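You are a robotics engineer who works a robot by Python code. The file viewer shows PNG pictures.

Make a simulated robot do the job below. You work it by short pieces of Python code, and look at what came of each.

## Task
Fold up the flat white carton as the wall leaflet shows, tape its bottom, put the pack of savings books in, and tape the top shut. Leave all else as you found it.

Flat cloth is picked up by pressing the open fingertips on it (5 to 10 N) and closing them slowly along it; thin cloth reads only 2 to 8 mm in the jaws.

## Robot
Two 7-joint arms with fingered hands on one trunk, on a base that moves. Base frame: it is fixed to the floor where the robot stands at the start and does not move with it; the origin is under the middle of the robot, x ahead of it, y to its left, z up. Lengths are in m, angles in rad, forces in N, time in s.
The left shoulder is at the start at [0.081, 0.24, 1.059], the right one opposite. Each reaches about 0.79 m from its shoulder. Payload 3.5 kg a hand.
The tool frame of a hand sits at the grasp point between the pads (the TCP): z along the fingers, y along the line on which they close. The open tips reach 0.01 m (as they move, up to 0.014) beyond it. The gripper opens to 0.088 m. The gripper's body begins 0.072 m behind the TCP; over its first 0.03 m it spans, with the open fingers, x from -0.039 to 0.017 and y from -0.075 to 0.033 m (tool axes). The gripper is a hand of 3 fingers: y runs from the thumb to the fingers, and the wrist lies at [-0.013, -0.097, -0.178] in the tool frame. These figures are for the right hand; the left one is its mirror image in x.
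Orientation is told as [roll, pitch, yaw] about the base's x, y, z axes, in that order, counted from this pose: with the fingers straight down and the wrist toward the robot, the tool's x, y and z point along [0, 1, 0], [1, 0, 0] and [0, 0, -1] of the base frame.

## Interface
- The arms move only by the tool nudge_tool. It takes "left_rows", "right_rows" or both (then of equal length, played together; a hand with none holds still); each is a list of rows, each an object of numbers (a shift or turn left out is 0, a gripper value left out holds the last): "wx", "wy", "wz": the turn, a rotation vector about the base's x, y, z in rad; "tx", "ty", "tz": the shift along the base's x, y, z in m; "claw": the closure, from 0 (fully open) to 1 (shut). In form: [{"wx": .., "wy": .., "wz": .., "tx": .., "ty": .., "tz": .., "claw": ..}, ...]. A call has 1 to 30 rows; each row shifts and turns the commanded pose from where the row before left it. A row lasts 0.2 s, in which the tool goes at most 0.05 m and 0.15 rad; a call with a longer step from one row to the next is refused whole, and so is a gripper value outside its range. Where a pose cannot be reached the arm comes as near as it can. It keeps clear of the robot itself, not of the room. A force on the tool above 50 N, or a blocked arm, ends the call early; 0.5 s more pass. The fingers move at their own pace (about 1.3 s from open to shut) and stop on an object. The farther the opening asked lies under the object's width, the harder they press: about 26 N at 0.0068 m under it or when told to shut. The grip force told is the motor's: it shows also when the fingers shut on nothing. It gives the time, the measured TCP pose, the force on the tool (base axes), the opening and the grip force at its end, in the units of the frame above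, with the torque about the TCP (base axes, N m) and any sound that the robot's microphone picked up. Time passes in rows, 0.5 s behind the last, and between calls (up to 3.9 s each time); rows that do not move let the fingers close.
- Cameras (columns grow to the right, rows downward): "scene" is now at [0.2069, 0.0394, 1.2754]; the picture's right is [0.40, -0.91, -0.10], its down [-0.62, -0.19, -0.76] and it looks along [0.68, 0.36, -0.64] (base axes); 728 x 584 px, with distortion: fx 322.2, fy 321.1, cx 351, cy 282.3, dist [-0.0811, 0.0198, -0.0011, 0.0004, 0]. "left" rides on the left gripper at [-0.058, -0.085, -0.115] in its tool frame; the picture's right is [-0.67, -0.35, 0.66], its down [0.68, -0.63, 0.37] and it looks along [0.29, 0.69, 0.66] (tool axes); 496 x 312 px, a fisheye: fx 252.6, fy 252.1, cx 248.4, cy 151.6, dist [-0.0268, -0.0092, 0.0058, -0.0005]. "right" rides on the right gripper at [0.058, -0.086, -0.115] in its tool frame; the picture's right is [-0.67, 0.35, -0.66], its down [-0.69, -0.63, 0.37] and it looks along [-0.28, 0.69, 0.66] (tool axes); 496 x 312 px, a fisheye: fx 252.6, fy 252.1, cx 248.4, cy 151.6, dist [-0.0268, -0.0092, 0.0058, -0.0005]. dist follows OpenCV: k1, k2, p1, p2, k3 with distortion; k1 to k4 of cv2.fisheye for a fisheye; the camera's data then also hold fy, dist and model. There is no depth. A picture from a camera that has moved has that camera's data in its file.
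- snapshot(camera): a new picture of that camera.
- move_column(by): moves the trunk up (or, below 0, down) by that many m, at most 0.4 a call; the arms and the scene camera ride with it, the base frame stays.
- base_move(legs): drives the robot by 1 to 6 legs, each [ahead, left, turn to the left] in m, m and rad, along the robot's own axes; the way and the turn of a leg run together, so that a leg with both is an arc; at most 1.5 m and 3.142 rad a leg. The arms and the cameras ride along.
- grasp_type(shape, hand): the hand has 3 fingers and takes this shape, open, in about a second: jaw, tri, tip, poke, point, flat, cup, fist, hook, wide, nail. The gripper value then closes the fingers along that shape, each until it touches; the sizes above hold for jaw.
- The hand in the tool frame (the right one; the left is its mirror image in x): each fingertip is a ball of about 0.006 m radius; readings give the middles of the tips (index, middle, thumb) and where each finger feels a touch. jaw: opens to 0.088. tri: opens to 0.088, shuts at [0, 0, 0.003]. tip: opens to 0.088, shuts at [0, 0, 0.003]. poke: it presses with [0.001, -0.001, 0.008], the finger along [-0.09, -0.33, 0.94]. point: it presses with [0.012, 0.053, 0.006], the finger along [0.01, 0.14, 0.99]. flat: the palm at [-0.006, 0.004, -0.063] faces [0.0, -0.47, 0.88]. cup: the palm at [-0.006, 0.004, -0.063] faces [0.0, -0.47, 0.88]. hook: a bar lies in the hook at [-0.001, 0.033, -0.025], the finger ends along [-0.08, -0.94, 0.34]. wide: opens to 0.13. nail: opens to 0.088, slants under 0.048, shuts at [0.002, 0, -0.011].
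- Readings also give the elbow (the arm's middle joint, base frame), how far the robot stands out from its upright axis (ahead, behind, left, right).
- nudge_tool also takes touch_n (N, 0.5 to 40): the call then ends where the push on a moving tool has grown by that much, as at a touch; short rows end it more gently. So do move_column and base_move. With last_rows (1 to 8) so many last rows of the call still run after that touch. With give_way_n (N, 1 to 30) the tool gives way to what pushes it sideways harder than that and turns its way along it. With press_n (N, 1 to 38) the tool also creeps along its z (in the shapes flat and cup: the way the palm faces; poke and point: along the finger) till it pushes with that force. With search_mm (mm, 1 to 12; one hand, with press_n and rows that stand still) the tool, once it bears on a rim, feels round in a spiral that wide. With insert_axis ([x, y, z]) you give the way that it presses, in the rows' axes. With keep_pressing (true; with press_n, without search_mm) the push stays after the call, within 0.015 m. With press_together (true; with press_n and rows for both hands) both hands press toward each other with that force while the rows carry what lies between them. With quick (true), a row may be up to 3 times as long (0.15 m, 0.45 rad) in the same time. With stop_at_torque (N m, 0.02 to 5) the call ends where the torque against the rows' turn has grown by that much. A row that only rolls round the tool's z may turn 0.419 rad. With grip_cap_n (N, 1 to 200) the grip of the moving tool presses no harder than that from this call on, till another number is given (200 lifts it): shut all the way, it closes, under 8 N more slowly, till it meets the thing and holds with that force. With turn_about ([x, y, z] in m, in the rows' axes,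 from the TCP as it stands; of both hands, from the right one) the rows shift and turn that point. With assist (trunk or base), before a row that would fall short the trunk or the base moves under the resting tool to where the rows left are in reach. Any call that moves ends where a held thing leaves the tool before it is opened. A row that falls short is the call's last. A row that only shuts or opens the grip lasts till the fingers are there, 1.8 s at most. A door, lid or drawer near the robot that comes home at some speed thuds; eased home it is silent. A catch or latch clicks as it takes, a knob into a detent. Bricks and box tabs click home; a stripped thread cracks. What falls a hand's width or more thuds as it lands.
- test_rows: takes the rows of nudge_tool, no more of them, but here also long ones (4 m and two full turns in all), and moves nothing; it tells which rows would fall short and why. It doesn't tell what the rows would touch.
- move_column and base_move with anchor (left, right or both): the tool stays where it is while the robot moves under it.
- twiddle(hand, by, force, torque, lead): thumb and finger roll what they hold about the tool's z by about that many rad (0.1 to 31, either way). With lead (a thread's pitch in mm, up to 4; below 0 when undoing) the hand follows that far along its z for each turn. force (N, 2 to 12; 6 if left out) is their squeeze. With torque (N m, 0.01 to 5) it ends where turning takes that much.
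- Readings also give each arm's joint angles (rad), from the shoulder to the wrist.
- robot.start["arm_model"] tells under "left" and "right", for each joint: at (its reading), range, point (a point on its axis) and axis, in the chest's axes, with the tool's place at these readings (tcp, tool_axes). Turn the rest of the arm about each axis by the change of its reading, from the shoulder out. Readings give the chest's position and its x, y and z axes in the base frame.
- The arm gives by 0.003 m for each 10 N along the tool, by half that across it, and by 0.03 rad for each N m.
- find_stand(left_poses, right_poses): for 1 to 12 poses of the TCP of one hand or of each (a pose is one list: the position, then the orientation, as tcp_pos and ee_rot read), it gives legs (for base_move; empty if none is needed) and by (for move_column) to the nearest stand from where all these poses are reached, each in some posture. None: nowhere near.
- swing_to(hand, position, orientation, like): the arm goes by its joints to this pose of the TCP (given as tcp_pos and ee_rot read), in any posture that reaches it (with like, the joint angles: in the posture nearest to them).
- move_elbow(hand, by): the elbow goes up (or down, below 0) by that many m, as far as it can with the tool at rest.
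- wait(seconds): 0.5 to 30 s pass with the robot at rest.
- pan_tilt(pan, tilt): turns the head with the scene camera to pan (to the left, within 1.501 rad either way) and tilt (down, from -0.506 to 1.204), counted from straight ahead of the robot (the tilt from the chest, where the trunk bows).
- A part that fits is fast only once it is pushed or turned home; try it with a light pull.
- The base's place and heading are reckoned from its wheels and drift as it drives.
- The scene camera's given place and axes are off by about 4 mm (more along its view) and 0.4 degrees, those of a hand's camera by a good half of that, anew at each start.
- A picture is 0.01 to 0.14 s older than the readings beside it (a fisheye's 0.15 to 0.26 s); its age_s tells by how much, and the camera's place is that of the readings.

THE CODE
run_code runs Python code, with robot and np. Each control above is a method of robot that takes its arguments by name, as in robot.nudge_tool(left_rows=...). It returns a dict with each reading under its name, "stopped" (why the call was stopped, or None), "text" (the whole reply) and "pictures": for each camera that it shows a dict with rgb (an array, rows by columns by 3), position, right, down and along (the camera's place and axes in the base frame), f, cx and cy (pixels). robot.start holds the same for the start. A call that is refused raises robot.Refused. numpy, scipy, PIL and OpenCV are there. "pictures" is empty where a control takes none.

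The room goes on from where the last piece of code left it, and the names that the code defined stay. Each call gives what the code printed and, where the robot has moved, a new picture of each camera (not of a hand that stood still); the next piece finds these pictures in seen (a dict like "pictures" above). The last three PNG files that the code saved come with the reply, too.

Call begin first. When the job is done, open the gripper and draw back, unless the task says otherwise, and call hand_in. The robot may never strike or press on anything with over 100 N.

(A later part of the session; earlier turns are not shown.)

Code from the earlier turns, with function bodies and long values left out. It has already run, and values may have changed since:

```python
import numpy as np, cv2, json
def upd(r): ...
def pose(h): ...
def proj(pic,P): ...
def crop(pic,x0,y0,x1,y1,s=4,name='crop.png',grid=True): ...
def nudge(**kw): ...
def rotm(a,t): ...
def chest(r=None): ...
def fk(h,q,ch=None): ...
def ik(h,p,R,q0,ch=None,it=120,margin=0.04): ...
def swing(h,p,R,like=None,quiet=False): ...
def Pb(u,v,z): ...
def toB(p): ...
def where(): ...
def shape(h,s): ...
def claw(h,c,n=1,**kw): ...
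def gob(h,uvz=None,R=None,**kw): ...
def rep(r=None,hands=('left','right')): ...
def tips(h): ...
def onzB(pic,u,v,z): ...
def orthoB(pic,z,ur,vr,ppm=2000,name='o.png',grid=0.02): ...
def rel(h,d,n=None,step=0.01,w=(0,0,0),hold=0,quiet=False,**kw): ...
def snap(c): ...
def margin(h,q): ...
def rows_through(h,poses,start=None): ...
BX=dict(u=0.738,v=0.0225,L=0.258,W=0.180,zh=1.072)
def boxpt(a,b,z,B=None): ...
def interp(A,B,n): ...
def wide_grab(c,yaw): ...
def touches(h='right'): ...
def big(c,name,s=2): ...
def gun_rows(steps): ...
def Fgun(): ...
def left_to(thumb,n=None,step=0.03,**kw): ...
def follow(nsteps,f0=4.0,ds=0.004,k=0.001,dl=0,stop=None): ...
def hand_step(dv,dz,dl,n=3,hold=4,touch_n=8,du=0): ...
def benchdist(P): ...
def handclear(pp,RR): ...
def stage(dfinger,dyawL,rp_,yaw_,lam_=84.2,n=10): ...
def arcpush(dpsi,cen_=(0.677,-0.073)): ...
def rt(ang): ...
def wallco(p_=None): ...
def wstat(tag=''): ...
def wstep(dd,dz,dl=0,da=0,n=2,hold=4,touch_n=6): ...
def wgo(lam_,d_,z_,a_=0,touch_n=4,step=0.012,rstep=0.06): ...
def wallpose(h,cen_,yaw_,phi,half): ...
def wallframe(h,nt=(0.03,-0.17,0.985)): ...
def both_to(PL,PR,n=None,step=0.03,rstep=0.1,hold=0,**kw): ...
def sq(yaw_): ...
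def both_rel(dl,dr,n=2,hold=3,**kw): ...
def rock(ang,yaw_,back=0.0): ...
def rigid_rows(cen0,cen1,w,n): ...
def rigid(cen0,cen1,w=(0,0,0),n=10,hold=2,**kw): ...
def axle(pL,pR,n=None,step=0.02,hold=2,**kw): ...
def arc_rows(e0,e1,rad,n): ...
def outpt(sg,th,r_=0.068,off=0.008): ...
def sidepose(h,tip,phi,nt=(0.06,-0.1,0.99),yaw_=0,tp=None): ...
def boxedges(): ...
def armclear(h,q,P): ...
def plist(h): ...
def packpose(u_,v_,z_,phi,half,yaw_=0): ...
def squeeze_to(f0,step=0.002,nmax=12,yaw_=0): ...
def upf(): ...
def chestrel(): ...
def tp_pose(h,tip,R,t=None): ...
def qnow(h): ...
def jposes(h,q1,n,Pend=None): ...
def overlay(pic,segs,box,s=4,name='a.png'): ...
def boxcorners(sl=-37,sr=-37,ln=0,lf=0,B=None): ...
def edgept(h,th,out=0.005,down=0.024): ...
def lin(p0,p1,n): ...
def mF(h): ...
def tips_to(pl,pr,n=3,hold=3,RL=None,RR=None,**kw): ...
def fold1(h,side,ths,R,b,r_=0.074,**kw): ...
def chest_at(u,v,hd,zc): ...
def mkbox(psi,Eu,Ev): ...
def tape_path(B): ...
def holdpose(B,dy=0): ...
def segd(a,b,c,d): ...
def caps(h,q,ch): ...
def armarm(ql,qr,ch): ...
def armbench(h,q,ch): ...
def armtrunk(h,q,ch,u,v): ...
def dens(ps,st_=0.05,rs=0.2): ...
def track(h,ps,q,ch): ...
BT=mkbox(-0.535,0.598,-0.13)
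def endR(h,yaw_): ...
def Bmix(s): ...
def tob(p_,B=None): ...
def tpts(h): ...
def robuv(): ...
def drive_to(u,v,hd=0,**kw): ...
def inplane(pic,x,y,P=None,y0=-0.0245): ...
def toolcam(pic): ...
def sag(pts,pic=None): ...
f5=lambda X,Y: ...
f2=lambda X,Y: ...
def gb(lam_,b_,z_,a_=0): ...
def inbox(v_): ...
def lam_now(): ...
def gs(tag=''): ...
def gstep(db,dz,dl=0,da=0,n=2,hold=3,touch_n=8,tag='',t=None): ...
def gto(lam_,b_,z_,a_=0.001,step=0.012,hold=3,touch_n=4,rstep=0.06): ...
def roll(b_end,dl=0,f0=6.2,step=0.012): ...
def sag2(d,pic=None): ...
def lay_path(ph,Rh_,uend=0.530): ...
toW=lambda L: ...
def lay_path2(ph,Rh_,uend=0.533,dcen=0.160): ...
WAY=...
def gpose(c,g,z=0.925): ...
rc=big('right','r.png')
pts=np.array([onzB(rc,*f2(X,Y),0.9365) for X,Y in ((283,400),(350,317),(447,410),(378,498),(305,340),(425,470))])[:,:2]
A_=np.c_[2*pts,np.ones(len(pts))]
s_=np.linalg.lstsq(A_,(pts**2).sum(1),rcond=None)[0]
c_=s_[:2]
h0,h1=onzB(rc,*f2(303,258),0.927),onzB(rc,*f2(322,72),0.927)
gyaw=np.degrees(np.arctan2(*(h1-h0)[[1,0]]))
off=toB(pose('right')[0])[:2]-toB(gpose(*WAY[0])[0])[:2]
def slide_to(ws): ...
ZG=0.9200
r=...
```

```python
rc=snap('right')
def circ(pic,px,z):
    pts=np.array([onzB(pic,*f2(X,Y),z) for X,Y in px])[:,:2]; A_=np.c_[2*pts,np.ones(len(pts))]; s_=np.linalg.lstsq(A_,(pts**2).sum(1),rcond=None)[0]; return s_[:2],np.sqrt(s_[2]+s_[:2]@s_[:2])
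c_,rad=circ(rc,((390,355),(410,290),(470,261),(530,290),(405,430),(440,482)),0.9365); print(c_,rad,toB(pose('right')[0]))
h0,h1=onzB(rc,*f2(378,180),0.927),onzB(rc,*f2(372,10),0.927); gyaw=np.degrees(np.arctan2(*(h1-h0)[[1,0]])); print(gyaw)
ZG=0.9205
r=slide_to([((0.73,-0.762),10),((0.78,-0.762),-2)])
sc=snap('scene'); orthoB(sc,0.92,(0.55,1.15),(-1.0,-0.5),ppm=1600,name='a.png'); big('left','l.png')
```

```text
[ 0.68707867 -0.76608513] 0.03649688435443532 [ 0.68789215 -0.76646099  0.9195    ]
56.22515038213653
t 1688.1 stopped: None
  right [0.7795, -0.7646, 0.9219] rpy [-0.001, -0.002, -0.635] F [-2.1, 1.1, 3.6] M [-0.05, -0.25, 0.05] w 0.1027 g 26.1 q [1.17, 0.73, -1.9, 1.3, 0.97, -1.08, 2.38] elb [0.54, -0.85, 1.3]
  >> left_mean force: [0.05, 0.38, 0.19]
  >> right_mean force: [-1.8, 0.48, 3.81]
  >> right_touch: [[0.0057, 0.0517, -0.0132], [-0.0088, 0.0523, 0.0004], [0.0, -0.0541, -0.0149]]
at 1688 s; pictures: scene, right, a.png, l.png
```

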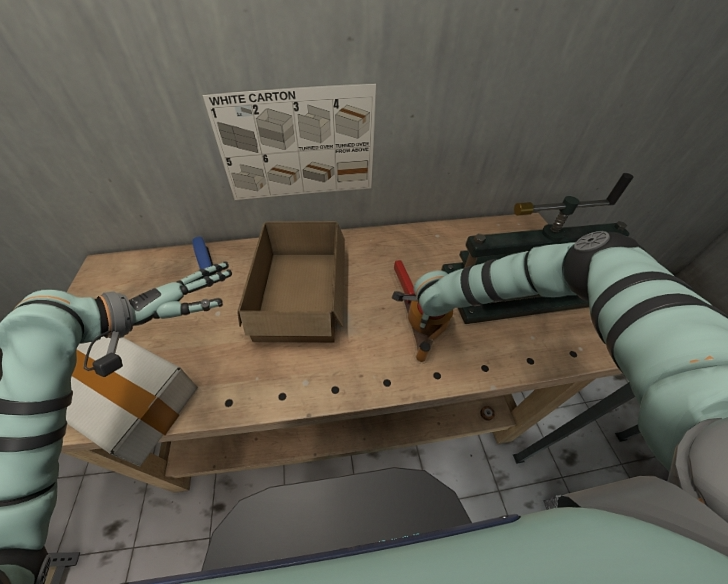

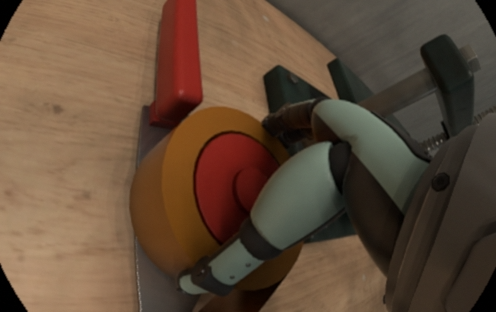

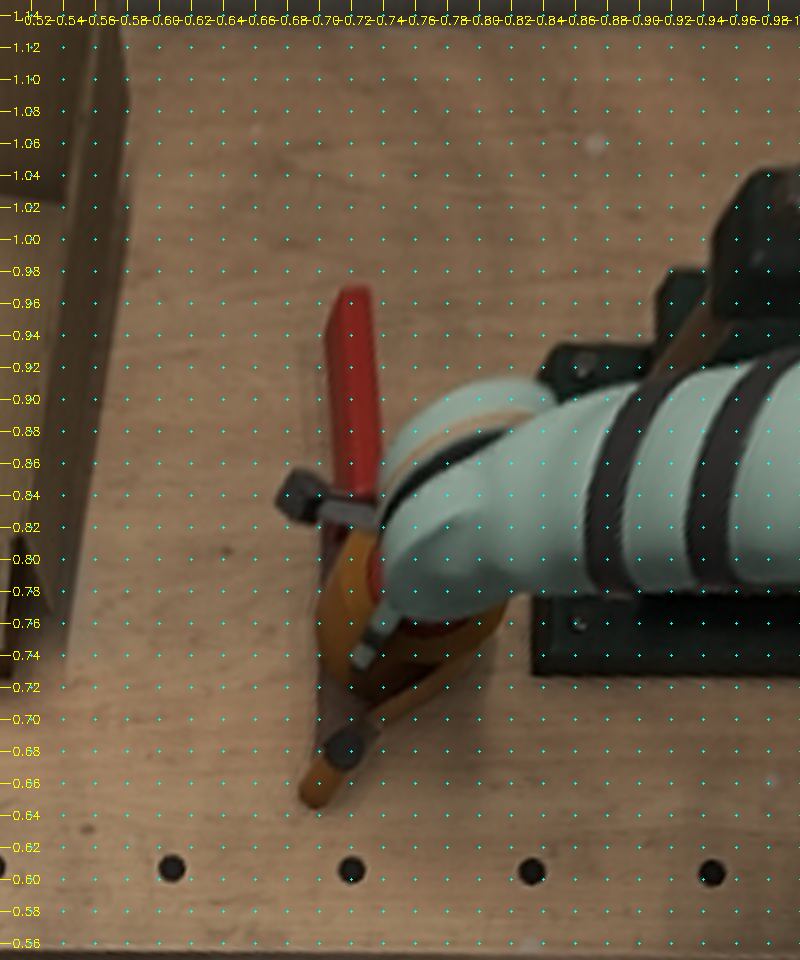

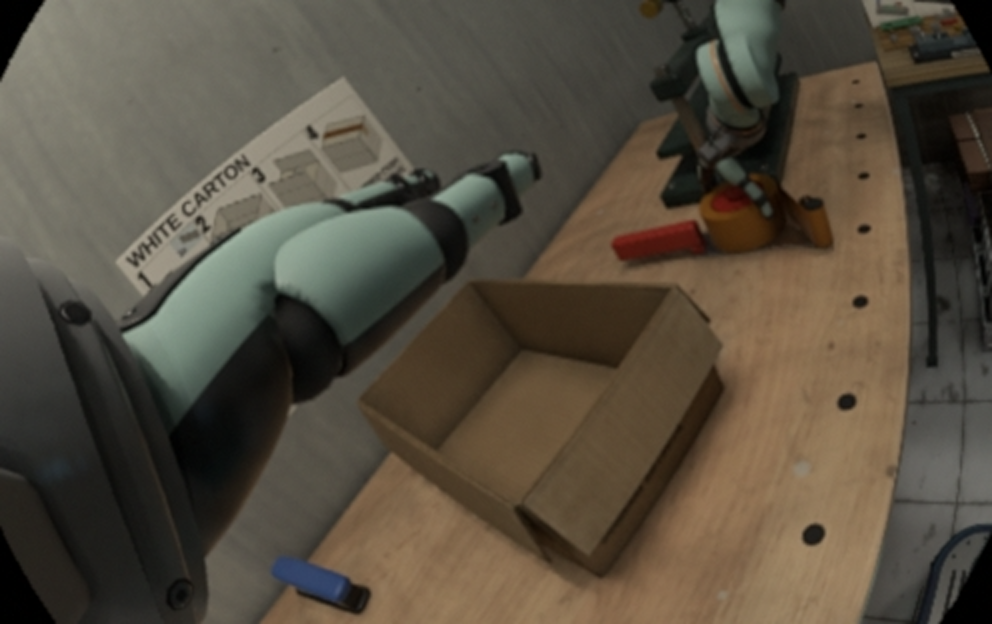

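```python
r=slide_to([((0.81,-0.767),-6),((0.849,-0.772),-6.5)])
for c in (0.3,0.2,0.1,0.0): r=claw('right',c,n=2)
print(r['right_width'],touches('right'))
r=rel('right',[0,0,0.05],n=8,quiet=True); print(mF('right'),touches('right'))
r=rel('right',[-0.06,0.03,0.10],n=6,quiet=True)
r=rel('right',[-0.16,-0.03,0.06],n=6,quiet=True); where()
r=upd(robot.move_elbow(hand='right',by=-0.15))
sc=snap('scene'); orthoB(sc,0.88,(0.5,1.15),(-1.0,-0.4),ppm=1500,name='a.png'); big('right','r.png')
```

```text
t 1690.1 stopped: None
  right [0.8485, -0.7696, 0.9202] rpy [0.0, 0.0, -0.713] F [-3.0, 0.7, 8.6] M [-0.14, -0.24, 0.02] w 0.103 g 25.9 q [1.15, 0.52, -1.84, 0.8, 1.19, -0.95, 2.05] elb [0.56, -0.8, 1.28]
  >> left_mean force: [-0.14, -0.38, -0.07]
  >> right_mean force: [-2.69, 0.16, 6.52]
  >> right_touch: [[0.0061, 0.052, -0.0131], [-0.01, 0.0519, 0.0006], [0.0002, -0.0545, -0.015]]
0.1299 []
[ 0.24995771 -0.43303712  0.7       ] []
robot uv [ 0.254 -0.48 ] hd -0.001 trunk [-0.456, -0.002]
  left [0.6574, -0.2967, 1.1545] rpy [-0.263, -0.37, -0.691] F [0.0, 0.3, -1.2] w 0.0589 g 0.0 q [0.15, 0.51, 0.05, 2.12, 1.64, -1.54, 0.23] elb [0.34, -0.09, 1.13]
  right [0.6276, -0.7702, 1.1273] rpy [-0.002, 0.012, -0.714] F [-0.6, -0.2, -0.4] w 0.1299 g 0.0 q [1.56, 1.31, -1.92, 2.36, 1.32, -1.68, 2.79] elb [0.47, -0.95, 1.46]
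at 1702 s; pictures: scene, right, a.png, r.png
```

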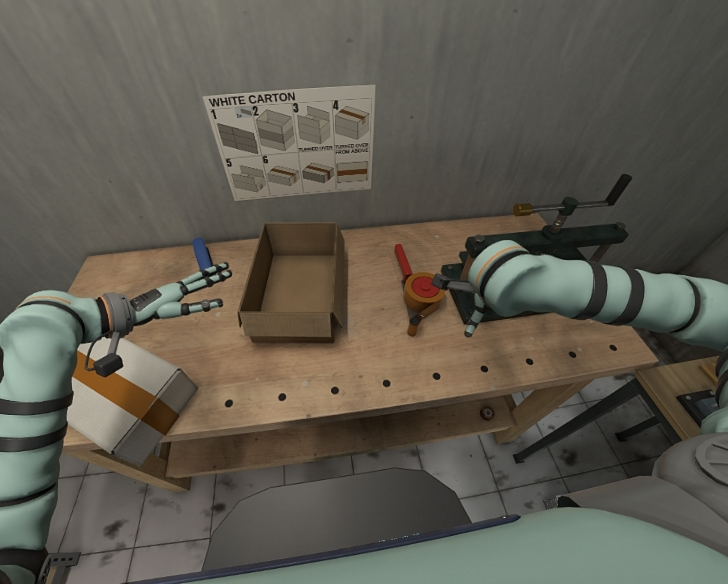

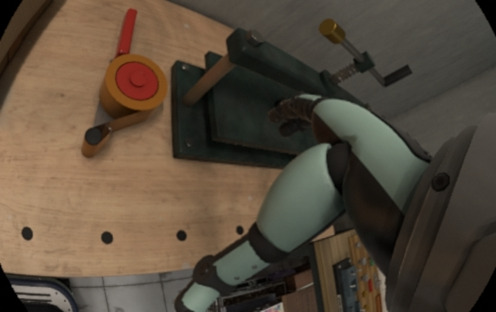

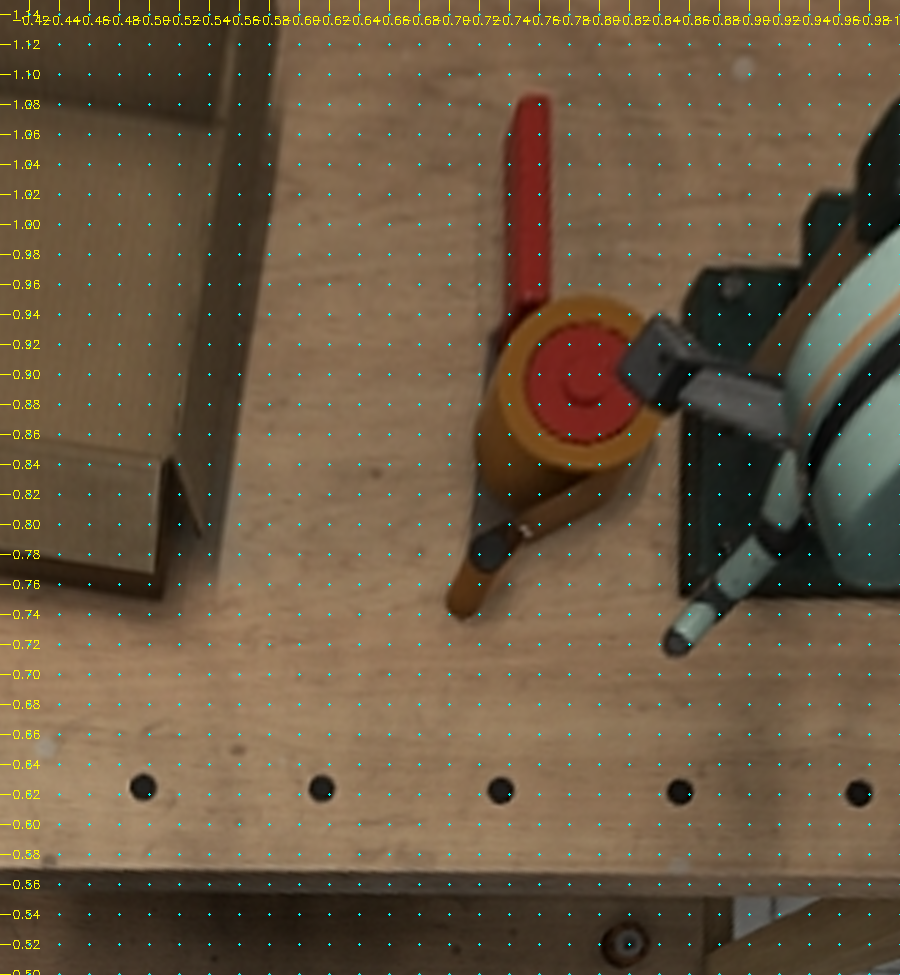

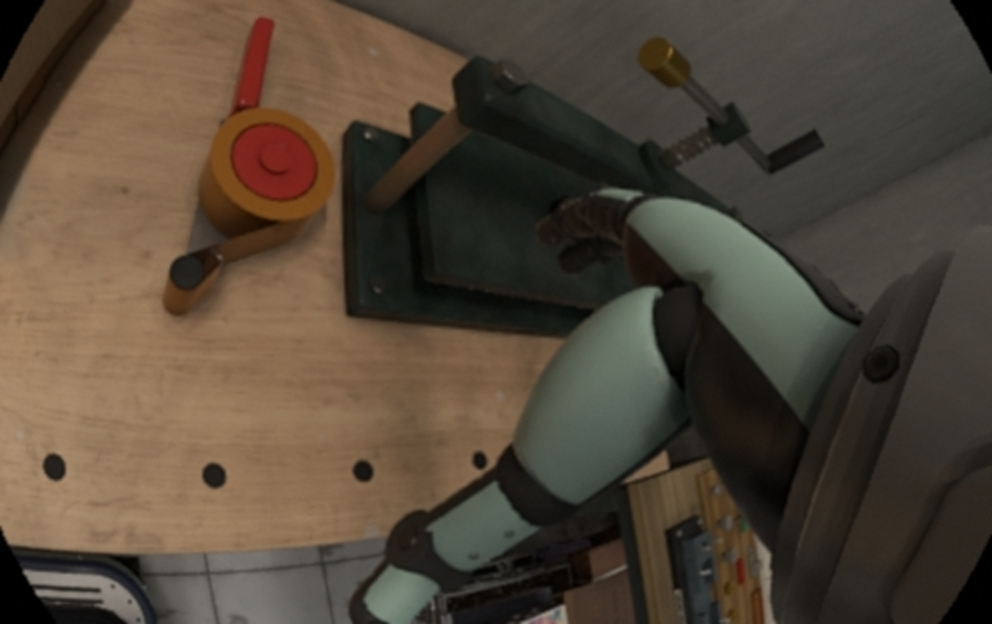

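```python
r=gob('right',[0.62,-0.66,1.22],step=0.03)
shape('right','point'); shape('left','point')
dv=-0.46
TL=(Pb(0.74,0.16+dv,1.22),endR('left',-0.558)); TRr=(Pb(0.62,-0.22+dv,1.22),endR('right',-0.558))
for h,P_ in (('left',TL),('right',TRr)):
    ps=interp(pose(h),P_,24); t=robot.test_rows(**{h+'_rows':rows_through(h,ps)})['text']; print(h,t[:150])
    qs=track(h,[pose(h)]+ps,qnow(h),chest()); print(len(qs),np.round(qs[-1],2))
    if len(qs)==25:
        ch=chest_at(0.27,-0.02,0,1.3786); s=1 if h=='left' else -1; BF=dict(BX); BF.update(u=0.73,v=0.04,yaw=0.0)
        p2,_=dens([(P_[0]+Pb(0.016,-dv,0),P_[1]),tp_pose(h,boxpt(0,s*0.155,1.06),endR(h,-0.558)),tp_pose(h,boxpt(0,s*0.14,0.95),endR(h,-0.558)),tp_pose(h,boxpt(0,s*0.14,0.95,BF),endR(h,0)),tp_pose(h,boxpt(0,s*0.16,1.1,BF),endR(h,0))])
        q2=track(h,p2,qs[-1],ch); print('  ',len(q2),len(p2),min(margin(h,q) for q in q2),max(toB(fk(h,q,ch)[2][3])[1] for q in q2))
```

```text
t 1703.2 stopped: None
  right [0.6194, -0.6602, 1.2208] rpy [-0.002, 0.011, -0.717] F [0.1, -0.5, 0.5] M [0.01, 0.01, -0.02] w 0.1299 g 0.0 q [2.0, 1.0, -1.92, 2.37, 1.85, -1.78, 3.01] elb [0.51, -0.85, 1.55]
left every row is in reach
left fingertips at the last pose, as now bent (base frame): [[0.754, -0.265, 1.236], [0.781, -0.194, 1.258], [0.755, -0.232, 1.2
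25 [ 0.9   0.7  -0.36  1.25  2.57 -2.09 -0.49]
   7 14 0.285303382552482 0.3688879843402151
right right hand would fall short: row 7 (row 7: joint 3, 4 at its end (1 is at the shoulder); short by 0.002 m and 0.07 rad; another posture of the arm rea
5 [ 2.12  1.09 -2.11  2.47  1.45 -1.44  2.7 ]
at 1706 s; pictures: scene, right, left
```

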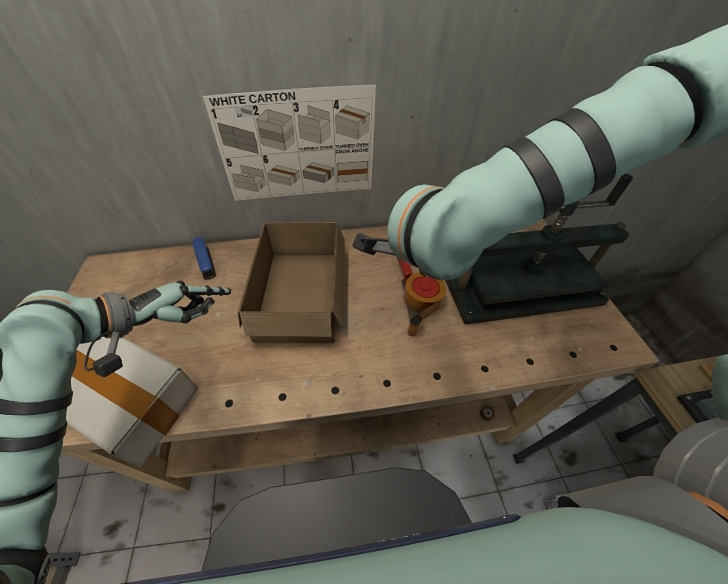

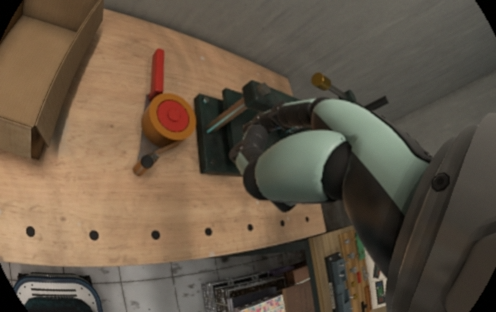

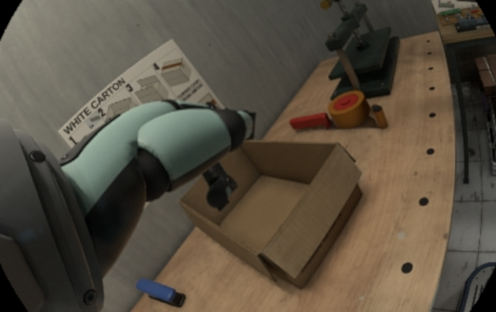

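```python
drive_to(0.255,-0.22)
dv=robuv()[0][1]+0.02
TL=(Pb(0.72,0.16+dv,1.25),endR('left',-0.558)); TRr=(Pb(0.62,-0.22+dv,1.25),endR('right',-0.558))
qL,e=ik('left',*TL,[0.98,1.1,-0.79,1.4,-1.3,1.72,1.31]); qR,e2=ik('right',*TRr,[0.3,1.4,-0.24,2.14,-1.11,1.08,1.89])
for h,q in (('left',qL),('right',qR)):
    print(h,np.round(q,2),[np.round(toB(p_),2).tolist() for p_,R_ in jposes(h,q,8)])
```

```text
None
robot uv [ 0.257 -0.215] hd 0.005 trunk [-0.456, -0.002]
  left [0.6592, -0.0283, 1.1538] rpy [-0.266, -0.371, -0.686] F [-0.2, 0.0, 0.6] w 0.0804 g 0.0 q [0.15, 0.51, 0.05, 2.12, 1.63, -1.54, 0.23] elb [0.34, 0.17, 1.13]
  right [0.6222, -0.3906, 1.2203] rpy [-0.004, 0.012, -0.71] F [-0.1, 0.5, 0.1] w 0.0807 g 0.2 q [2.0, 1.0, -1.92, 2.37, 1.85, -1.78, 3.01] elb [0.52, -0.58, 1.55]
left [ 1.08  1.   -0.84  1.39 -1.37  1.69  1.38] [[0.74, -0.03, 1.19], [0.81, -0.02, 1.25], [0.84, -0.04, 1.32], [0.83, -0.07, 1.37], [0.8, -0.11, 1.38], [0.77, -0.13, 1.35], [0.74, -0.1, 1.29], [0.72, -0.04, 1.25]]
right [ 0.56  1.41 -0.45  2.11 -1.3   1.08  2.09] [[0.66, -0.31, 1.23], [0.68, -0.25, 1.27], [0.69, -0.22, 1.33], [0.68, -0.22, 1.37], [0.65, -0.24, 1.38], [0.63, -0.28, 1.36], [0.62, -0.34, 1.31], [0.62, -0.42, 1.25]]
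at 1709 s; pictures: scene, right, left
```

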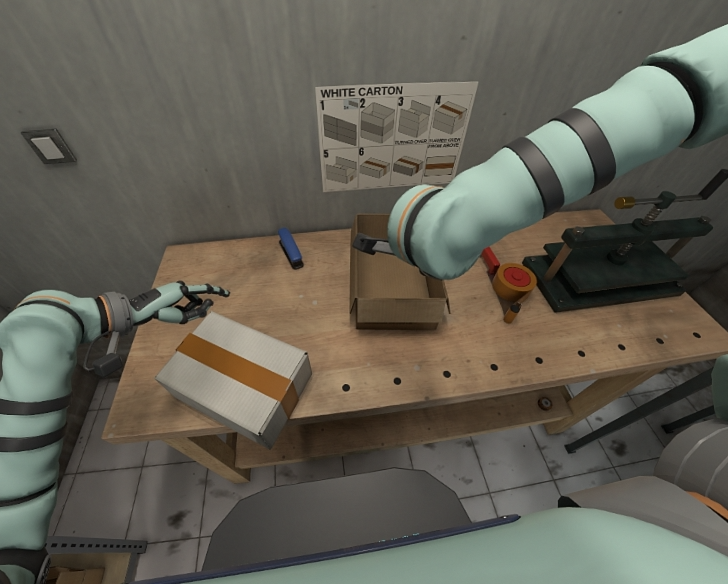

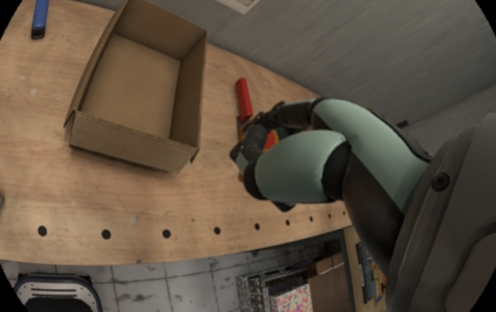

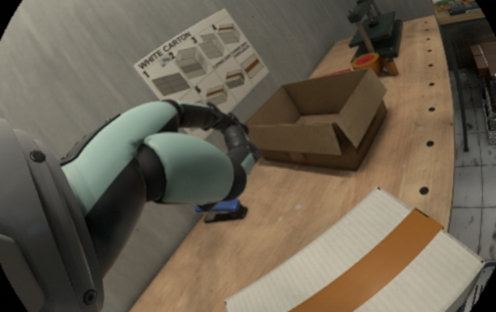

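```python
swing('right',*TRr,like=qR); swing('left',*TL,like=qL); where()
drive_to(0.262,-0.035)
r=upd(robot.pan_tilt(pan=0.05,tilt=0.85))
sc=snap('scene'); uv=proj(sc,[Pb(BX['u'],BX['v'],0.95)])[0]; x0,y0=int(uv[0]-110),int(uv[1]-95); print(x0,y0)
def closedcorners(B=None):
    B=B or BX; return [[boxpt(sa*0.091,sb*0.132,z,B) for sa in (1,-1) for sb in (1,-1) for z in (0.881,0.983)]]
overlay(sc,closedcorners(),(x0,y0,x0+220,y0+190),s=5)
```

```text
t 1712.9 stopped: None
  right p [0.6662, -0.339, 1.2517] rpy [0.004, -0.302, 1.477] F [0.5, 0.2, -0.4] M [-0.02, 0.03, 0.03] w 0.0807 g 0.0 point
  q [0.581, 1.429, -0.475, 2.119, -1.286, 1.059, 2.107]
t 1716.3 stopped: None
  left p [0.7195, 0.051, 1.2503] rpy [0.0, -0.298, -1.668] F [0.6, 0.8, -0.1] M [0.01, 0.01, 0.05] w 0.0804 g 0.2 point
  q [1.091, 1.026, -0.84, 1.407, -1.356, 1.689, 1.379]
robot uv [ 0.257 -0.216] hd 0.005 trunk [-0.456, -0.002]
  left [0.7204, -0.0355, 1.2503] rpy [0.0, -0.298, -1.788] F [0.7, 0.7, -0.1] w 0.0804 g 0.2 q [1.09, 1.03, -0.84, 1.41, -1.36, 1.69, 1.38] elb [0.5, 0.23, 1.35]
  right [0.6206, -0.4161, 1.2522] rpy [0.003, -0.299, 1.359] F [0.4, -1.1, -0.6] w 0.0807 g 0.1 q [0.58, 1.44, -0.47, 2.12, -1.28, 1.06, 2.11] elb [0.38, -0.74, 1.37]
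None
robot uv [ 0.26  -0.038] hd 0.001 trunk [-0.453, 0.002]
  left [0.7269, 0.1436, 1.251] rpy [0.001, -0.303, -1.796] F [0.2, 1.2, -0.4] w 0.0804 g 0.1 q [1.09, 1.02, -0.84, 1.41, -1.36, 1.69, 1.38] elb [0.51, 0.4, 1.35]
  right [0.624, -0.235, 1.2546] rpy [0.003, -0.298, 1.349] F [-0.0, 0.5, -0.9] w 0.0807 g 0.0 q [0.58, 1.44, -0.47, 2.12, -1.28, 1.06, 2.11] elb [0.38, -0.56, 1.36]
242 266
at 1719 s; pictures: scene, right, left, a.png
```

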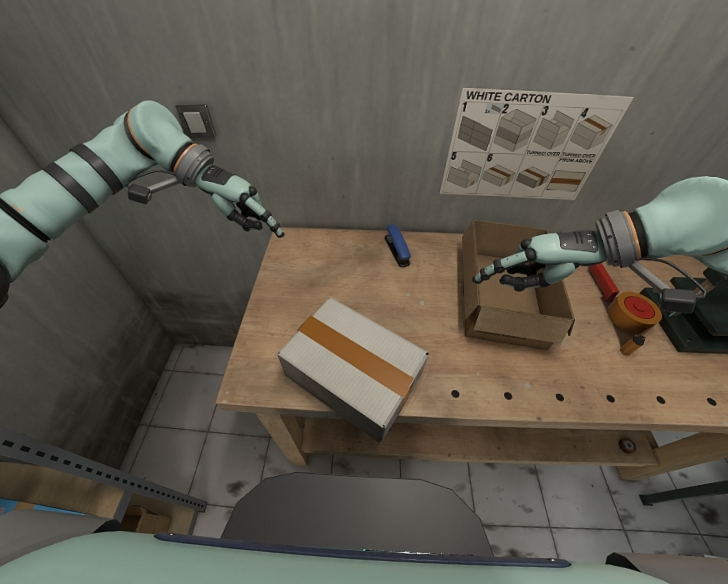

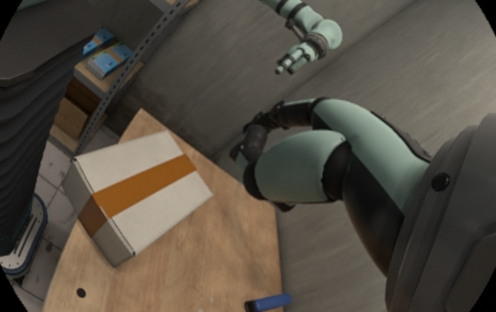

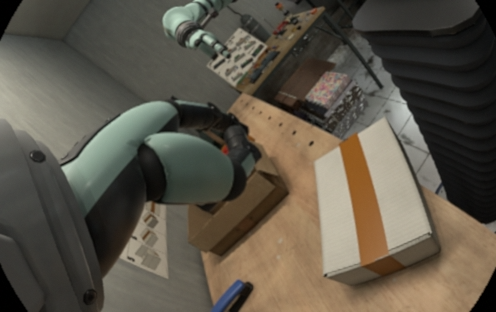

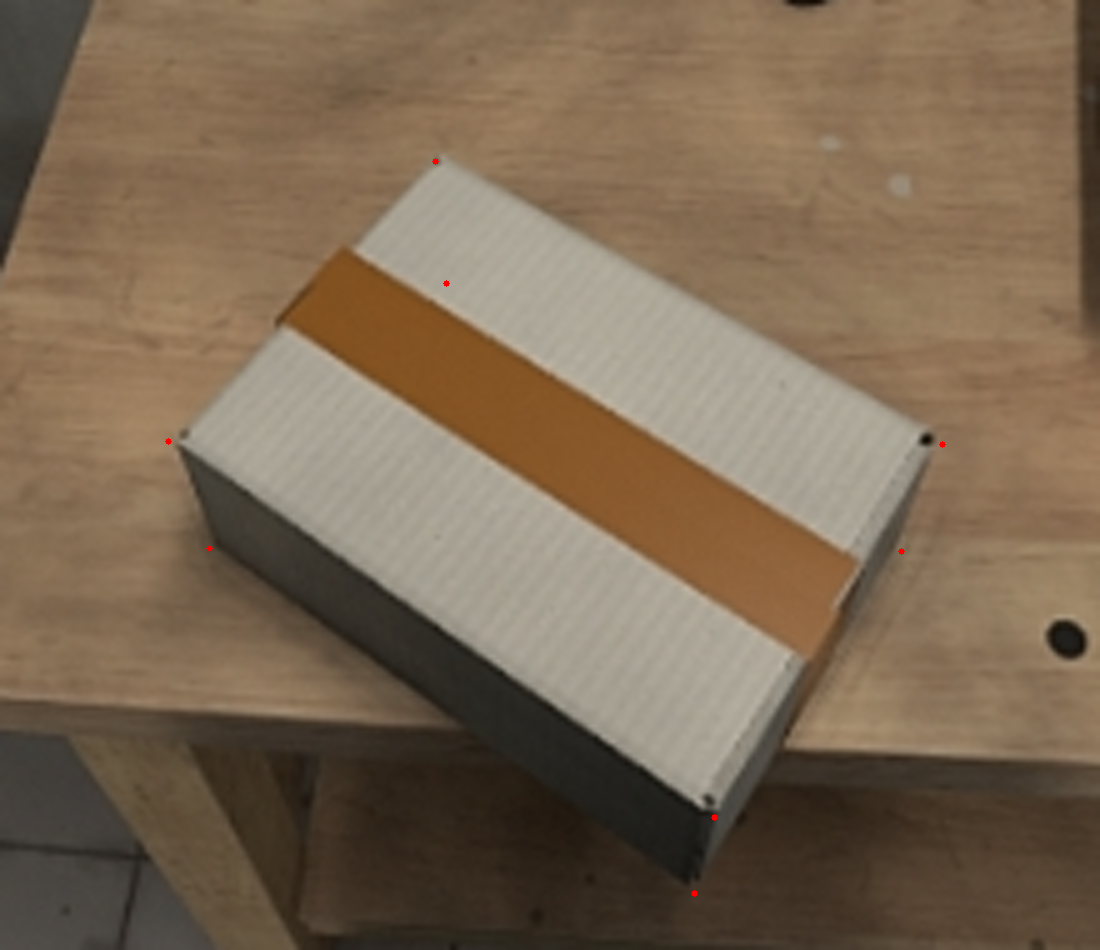

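```python
EL,ER=endR('left',BX['yaw']),endR('right',BX['yaw'])
both_to(tp_pose('left',boxpt(0.002,0.157,1.07),EL),tp_pose('right',boxpt(0.002,-0.157,1.07),ER))
r=tips_to(boxpt(0.002,0.152,0.95),boxpt(0.002,-0.152,0.95),n=8,RL=EL,RR=ER,touch_n=4)
bb=rotm([0,0,1],BX['yaw'])@np.array([0,1.,0]); bq=None
if not r['stopped']:
    for b in (0.143,0.140,0.138,0.1365,0.135,0.1335,0.132):
        r=tips_to(boxpt(0.002,b,0.95),boxpt(0.002,-b,0.95),n=2,RL=EL,RR=ER); bq=b
        if (mF('left')-mF('right'))@bb/2>7: break
    B0=dict(BX); c_=boxpt(0.002,0,0); B0.update(u=c_[0],v=c_[1]); BT=dict(BX); BT.update(u=0.735,v=0.03,yaw=-0.01)
    for s0,s1 in ((0,0.33),(0.33,0.66),(0.66,1.0)):
        ss=np.linspace(s0,s1,8)[1:]
        rl=rows_through('left',[tp_pose('left',boxpt(0,bq,0.95,Bmix(s)),endR('left',Bmix(s)['yaw'])) for s in ss])+[{'tx':0.}]*3
        rr=rows_through('right',[tp_pose('right',boxpt(0,-bq,0.95,Bmix(s)),endR('right',Bmix(s)['yaw'])) for s in ss])+[{'tx':0.}]*3
        r=nudge(left_rows=rl,right_rows=rr); print(r['stopped'],np.round(toB(r['left_elbow']),2)); f=sq(Bmix(s1)['yaw'])
        if f<6: bq-=0.001
        if f>15: bq+=0.001
        if r['stopped'] or f<1: break
```

```text
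t 1721.3 stopped: None
  left [0.7692, 0.1632, 1.0526] rpy [0.004, -0.303, -1.791] F [0.2, -0.2, 0.4] M [0.03, 0.02, 0.01] w 0.0804 g 0.0 q [0.98, 0.71, -1.02, 0.79, -1.4, 1.7, 0.84] elb [0.54, 0.34, 1.28]
  right [0.5812, -0.2024, 1.0528] rpy [-0.001, -0.302, 1.36] F [-0.6, -0.0, -0.1] M [-0.02, 0.0, -0.02] w 0.0807 g 0.0 q [0.32, 1.18, -0.78, 2.09, -1.58, 0.72, 2.04] elb [0.36, -0.54, 1.26]
 L [0.7442 0.1123 0.9953] [-0.9 -0.7  0.1]  R [ 0.5809 -0.1475  0.9773] [-0.1 -0.2 -0.5] 
 L [0.7428 0.1118 0.9911] [0.  1.1 0.2]  R [ 0.5855 -0.1425  0.9612] [ 0.2 -0.2 -0.4] 
 L [0.742  0.1105 0.9883] [-0.6  0.2  0.6]  R [ 0.5869 -0.1405  0.9538] [ 0.4 -0.   0.1] 
 L [0.7402 0.11   0.9857] [ 0.1 -0.3  0.4]  R [ 0.589  -0.1394  0.9499] [-0.  -0.3  0.1] 
 L [0.7403 0.1066 0.9835] [-1.   0.2  0.7]  R [ 0.5898 -0.14    0.9491] [-1.  -3.5  1. ] 
 L [0.7382 0.1067 0.9781] [0.4 0.7 0.2]  R [ 0.5904 -0.1345  0.9472] [-1.9 -3.4  0.7] 
 L [0.7369 0.1052 0.9742] [1.8 2.3 1.4]  R [ 0.5923 -0.1339  0.9469] [-2.1 -5.2 -0.7] 
 L [0.7376 0.1058 0.9711] [3.5 5.8 1.4]  R [ 0.592  -0.1343  0.9489] [-4.8 -7.8  2. ] 
None [0.55 0.25 1.24]
squeeze (along, up) [(np.float64(11.1), np.float64(4.7)), (np.float64(-15.5), np.float64(7.6))] ['left_touch: [[-0.0127, 0.0524, 0.0055], -, -]'] ['right_touch: [[0.0132, 0.0528, 0.0059], -, -]']
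Traceback (most recent call last):
  File "code301", line 14, in <module>
    r=nudge(left_rows=rl,right_rows=rr); print(r['stopped'],np.round(toB(r['left_elbow']),2)); f=sq(Bmix(s1)['yaw'])
  File "code2", line 70, in nudge
    def nudge(**kw): return upd(robot.nudge_tool(**kw))
                                ~~~~~~~~~~~~~~~~^^^^^^
Refused: row 1 steps farther than a row can; nothing moved
at 1731 s; pictures: scene, right, left
```

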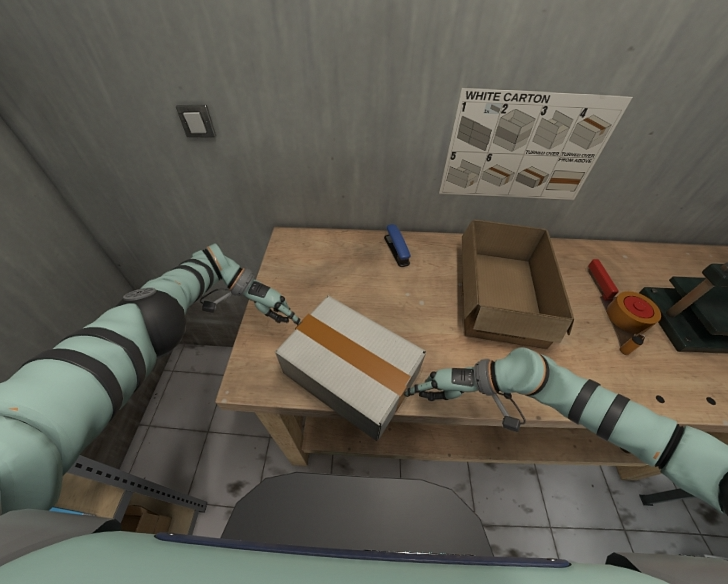

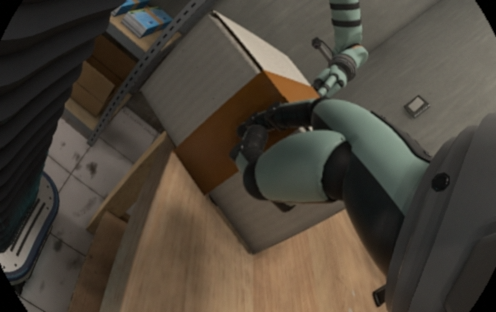

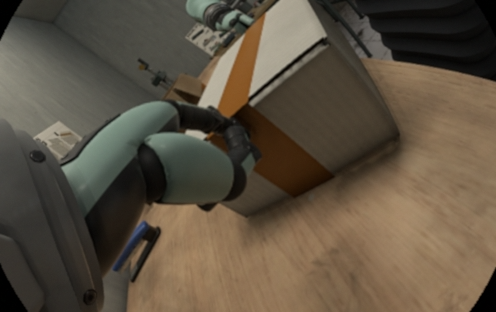

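```python
rep(); 
both_rel(bb*0.02+[0,0,0.005],-bb*0.02+[0,0,0.005],n=4,hold=2); rep()
r=upd(robot.move_column(by=-0.09,anchor='both')); print(r['stopped']); where()
sc=snap('scene'); uv=proj(sc,[Pb(BX['u'],BX['v'],0.95)])[0]; x0,y0=int(uv[0]-120),int(uv[1]-105); print(x0,y0)
overlay(sc,closedcorners(),(x0,y0,x0+240,y0+210),s=4)
```

```text
t 1731.1 stopped: None
  left [0.7552, 0.1491, 0.9575] rpy [0.008, -0.302, -1.772] F [8.1, 8.7, 4.7] M [-0.29, 0.13, 0.15] w 0.0804 g 0.0 q [1.0, 0.39, -1.2, 0.2, -1.28, 1.77, 0.46] elb [0.55, 0.25, 1.24]
  right [0.5985, -0.1829, 0.9357] rpy [0.003, -0.312, 1.38] F [-11.1, -12.3, 7.6] M [0.53, -0.12, 0.58] w 0.0808 g 0.0 q [0.31, 0.88, -0.9, 1.68, -1.52, 0.73, 1.68] elb [0.37, -0.49, 1.19]
  >> left_touch: [[-0.0127, 0.0524, 0.0055], -, -]
  >> left hand out of reach, approached as far as the arm can: row 1 (row 1: the arm is stretched; short by 0.02 m and 0.017 rad)
  >> right_touch: [[0.0132, 0.0528, 0.0059], -, -]
t 1732.0 stopped: None
  left [0.76, 0.1541, 0.9554] rpy [0.018, -0.298, -1.769] F [4.5, 6.4, -2.0] M [0.03, 0.07, 0.07] w 0.0 g 0.1 q [1.0, 0.4, -1.2, 0.2, -1.28, 1.76, 0.45] elb [0.55, 0.25, 1.24]
  right [0.595, -0.1892, 0.9321] rpy [0.004, -0.294, 1.374] F [-5.0, -4.4, -2.7] M [-0.09, -0.08, 0.21] w 0.0808 g 0.0 q [0.3, 0.91, -0.9, 1.7, -1.53, 0.71, 1.69] elb [0.37, -0.5, 1.19]
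  >> left_touch: [[-0.019, 0.0558, 0.0039], -, -]
  >> left hand out of reach, approached as far as the arm can: row 2 (row 2: the arm is stretched; short by 0.006 m and 0.0 rad)
  >> right_touch: [[0.0049, 0.0613, 0.0025], -, -]
None
robot uv [ 0.26  -0.038] hd 0.001 trunk [-0.362, 0.092]
  left [0.7588, 0.1538, 0.9549] rpy [0.017, -0.299, -1.773] F [2.8, 4.1, -2.3] w 0.0807 g 0.1 q [1.01, 0.82, -1.2, 1.0, -1.15, 1.47, 0.94] elb [0.54, 0.36, 1.2]
  right [0.5965, -0.1877, 0.9345] rpy [0.005, -0.296, 1.365] F [-0.7, -1.1, -1.5] w 0.0808 g 0.0 q [0.36, 1.09, -0.84, 2.0, -1.63, 0.72, 2.02] elb [0.38, -0.53, 1.15]
233 232
at 1734 s; pictures: scene, right, left, a.png
```

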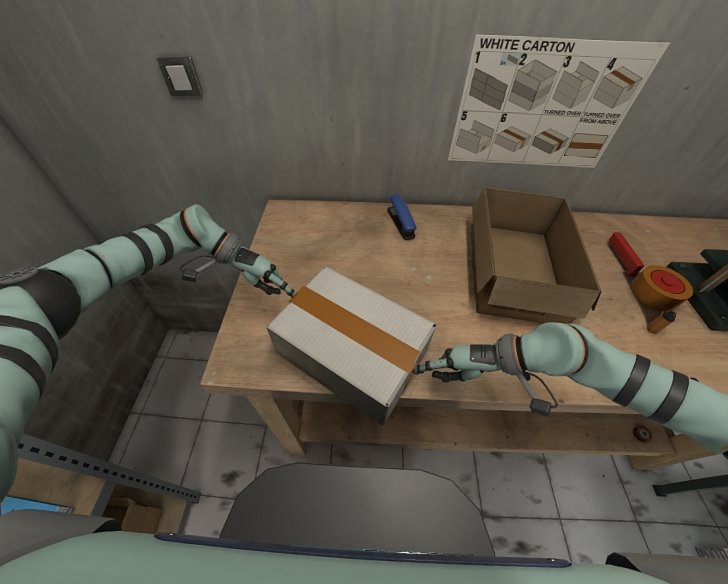

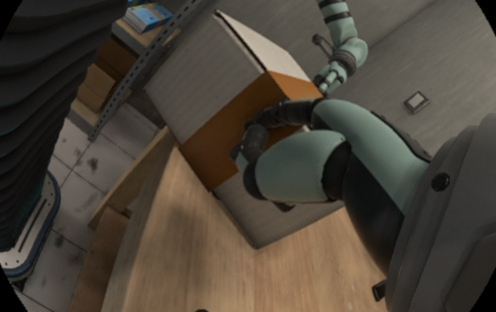

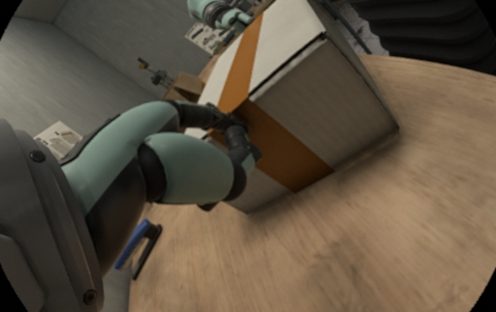

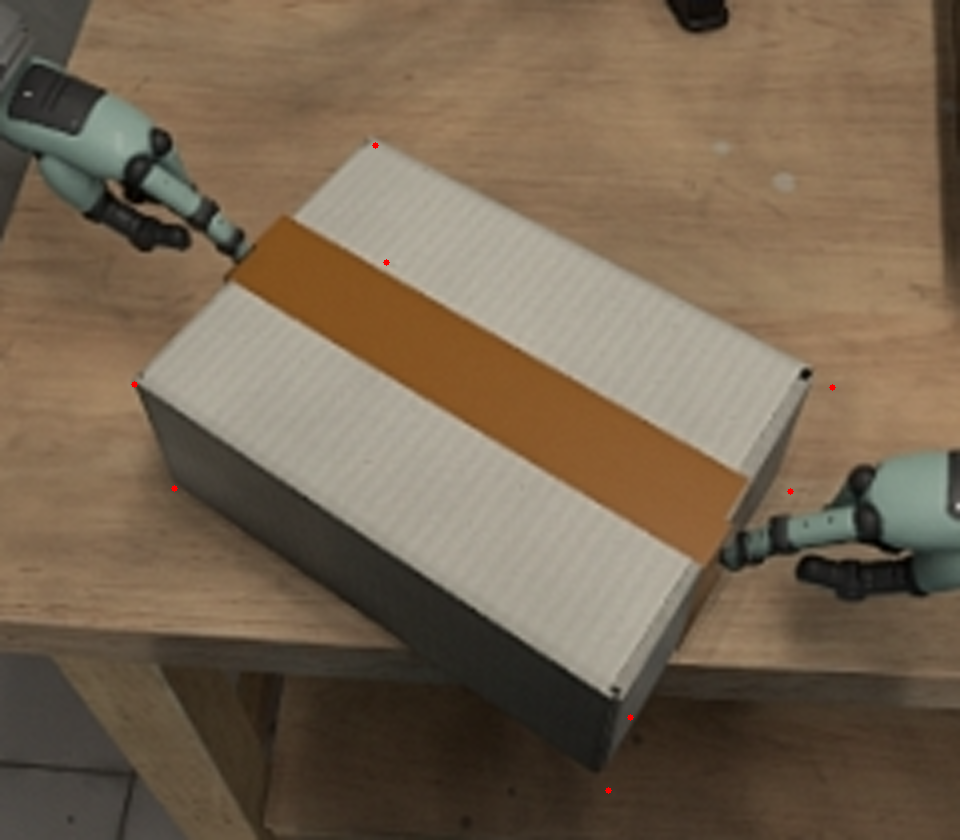

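```python
c_=boxpt(0.001,0.006,0); BX.update(u=float(c_[0]),v=float(c_[1]),yaw=-0.55)
bb=rotm([0,0,1],BX['yaw'])@np.array([0,1.,0])
both_rel(bb*0.015,-bb*0.015,n=3,hold=1)
EL,ER=endR('left',BX['yaw']),endR('right',BX['yaw'])
r=tips_to(boxpt(0,0.15,0.95),boxpt(0,-0.15,0.95),n=4,RL=EL,RR=ER,touch_n=4)
for b in (0.143,0.140,0.138,0.1365,0.135,0.1335,0.132):
    r=tips_to(boxpt(0,b,0.95),boxpt(0,-b,0.95),n=2,RL=EL,RR=ER); bq=b
    if (mF('left')-mF('right'))@bb/2>7: break
B0=dict(BX)
for s0,s1 in ((0,0.33),(0.33,0.66),(0.66,1.0)):
    ss=np.linspace(s0,s1,8)[1:]
    rl=rows_through('left',[tp_pose('left',boxpt(0,bq,0.95,Bmix(s)),endR('left',Bmix(s)['yaw'])) for s in ss])+[{'tx':0.}]*3
    rr=rows_through('right',[tp_pose('right',boxpt(0,-bq,0.95,Bmix(s)),endR('right',Bmix(s)['yaw'])) for s in ss])+[{'tx':0.}]*3
    t=robot.test_rows(left_rows=rl,right_rows=rr)['text']
    if not t.startswith('every'): print(t); break
    r=nudge(left_rows=rl,right_rows=rr); print(r['stopped'],np.round(toB(r['left_elbow']),2)); f=sq(Bmix(s1)['yaw'])
    if f<6: bq-=0.001
    if f>14: bq+=0.0015
    if r['stopped'] or f<1: break
```

```text
L [0.7444 0.1194 0.9494] [ 0.5 -0.  -0.1]  R [ 0.5874 -0.1394  0.9467] [-0.2  0.4  0. ] 
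 L [0.7405 0.1109 0.9498] [ 0.1  0.1 -0.2]  R [ 0.5914 -0.1367  0.9493] [ 0.3 -0.1  0. ] 
 L [0.7396 0.1083 0.9498] [-0.   0.1 -0.1]  R [ 0.591  -0.1335  0.9456] [-1.9 -3.2  1.2] 
 L [0.7395 0.1082 0.947 ] [0.8 1.1 0.3]  R [ 0.5925 -0.1334  0.945 ] [-3.4 -5.4  1.1] 
 L [0.7382 0.1094 0.9491] [3.5 4.9 0.3]  R [ 0.5937 -0.1308  0.9461] [-5.9 -7.2  0.5] 
None [0.52 0.37 1.19]
squeeze (along, up) [(np.float64(11.5), np.float64(1.7)), (np.float64(-13.3), np.float64(-1.3))] ['left_touch: [[-0.0158, 0.0569, 0.0035], -, -]'] ['right_touch: [[0.008, 0.0577, -0.0037], -, -]']
None [0.5  0.4  1.19]
squeeze (along, up) [(np.float64(13.3), np.float64(0.8)), (np.float64(-16.0), np.float64(-2.5))] ['left_touch: [[-0.0157, 0.0556, 0.0047], -, -]'] ['right_touch: [[0.0091, 0.0546, 0.0056], -, -]']
None [0.48 0.42 1.19]
squeeze (along, up) [(np.float64(13.8), np.float64(-0.9)), (np.float64(-14.6), np.float64(-0.9))] ['left_touch: [[-0.0113, 0.0572, 0.0043], -, -]'] ['right_touch: [[0.009, 0.0583, 0.004], -, -]']
at 1750 s; pictures: scene, right, left
```

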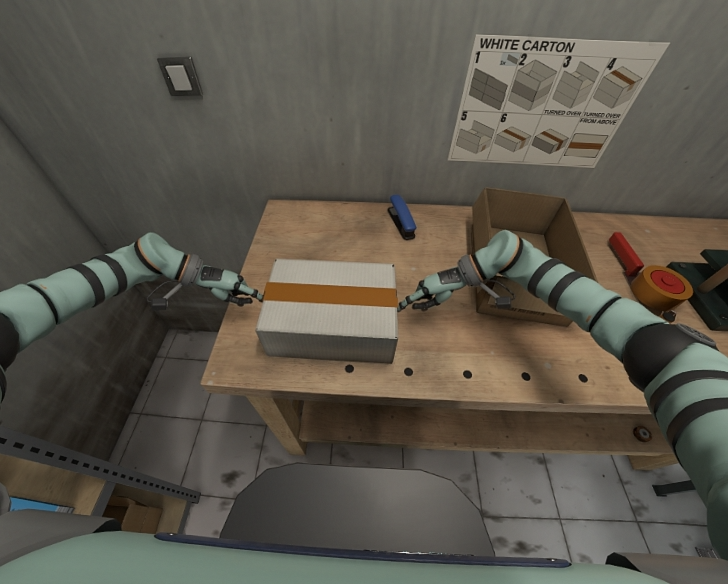

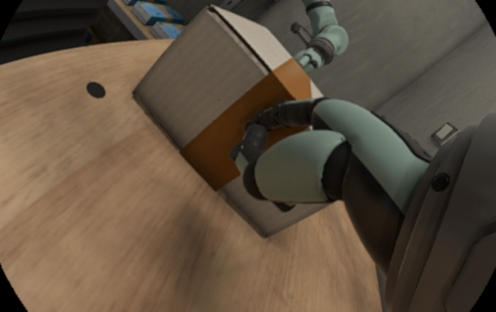

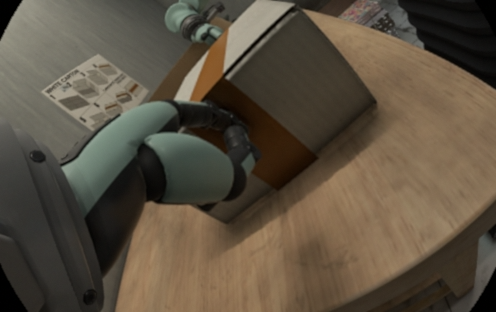

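```python
BX.update(BT); bb=rotm([0,0,1],BX['yaw'])@np.array([0,1.,0])
both_rel(bb*0.008,-bb*0.008,n=4,hold=0); both_rel(bb*0.022+[-0.03,0,0.02],-bb*0.012+[-0.05,0,0.02],n=4,hold=2); where()
r=upd(robot.wait(seconds=3))
rc=snap('right'); lf=snap('left')
crop(rc,90,0,350,260,s=4,name='a.png',grid=False); crop(lf,150,0,410,260,s=4,name='b.png',grid=False)
```

```text
robot uv [ 0.26  -0.038] hd 0.001 trunk [-0.362, 0.092]
  left [0.7136, 0.2477, 0.954] rpy [0.002, -0.3, -1.455] F [-0.4, -0.6, -0.8] w 0.0804 g 0.1 q [0.74, 1.16, -1.06, 1.34, -1.01, 1.18, 1.15] elb [0.45, 0.45, 1.21]
  right [0.7021, -0.175, 0.9519] rpy [0.003, -0.307, 1.679] F [0.1, -0.3, 0.5] w 0.0803 g 0.1 q [0.76, 0.85, -0.92, 1.43, -1.4, 1.24, 1.39] elb [0.49, -0.46, 1.16]
at 1756 s; pictures: scene, right, left, a.png, b.png
```

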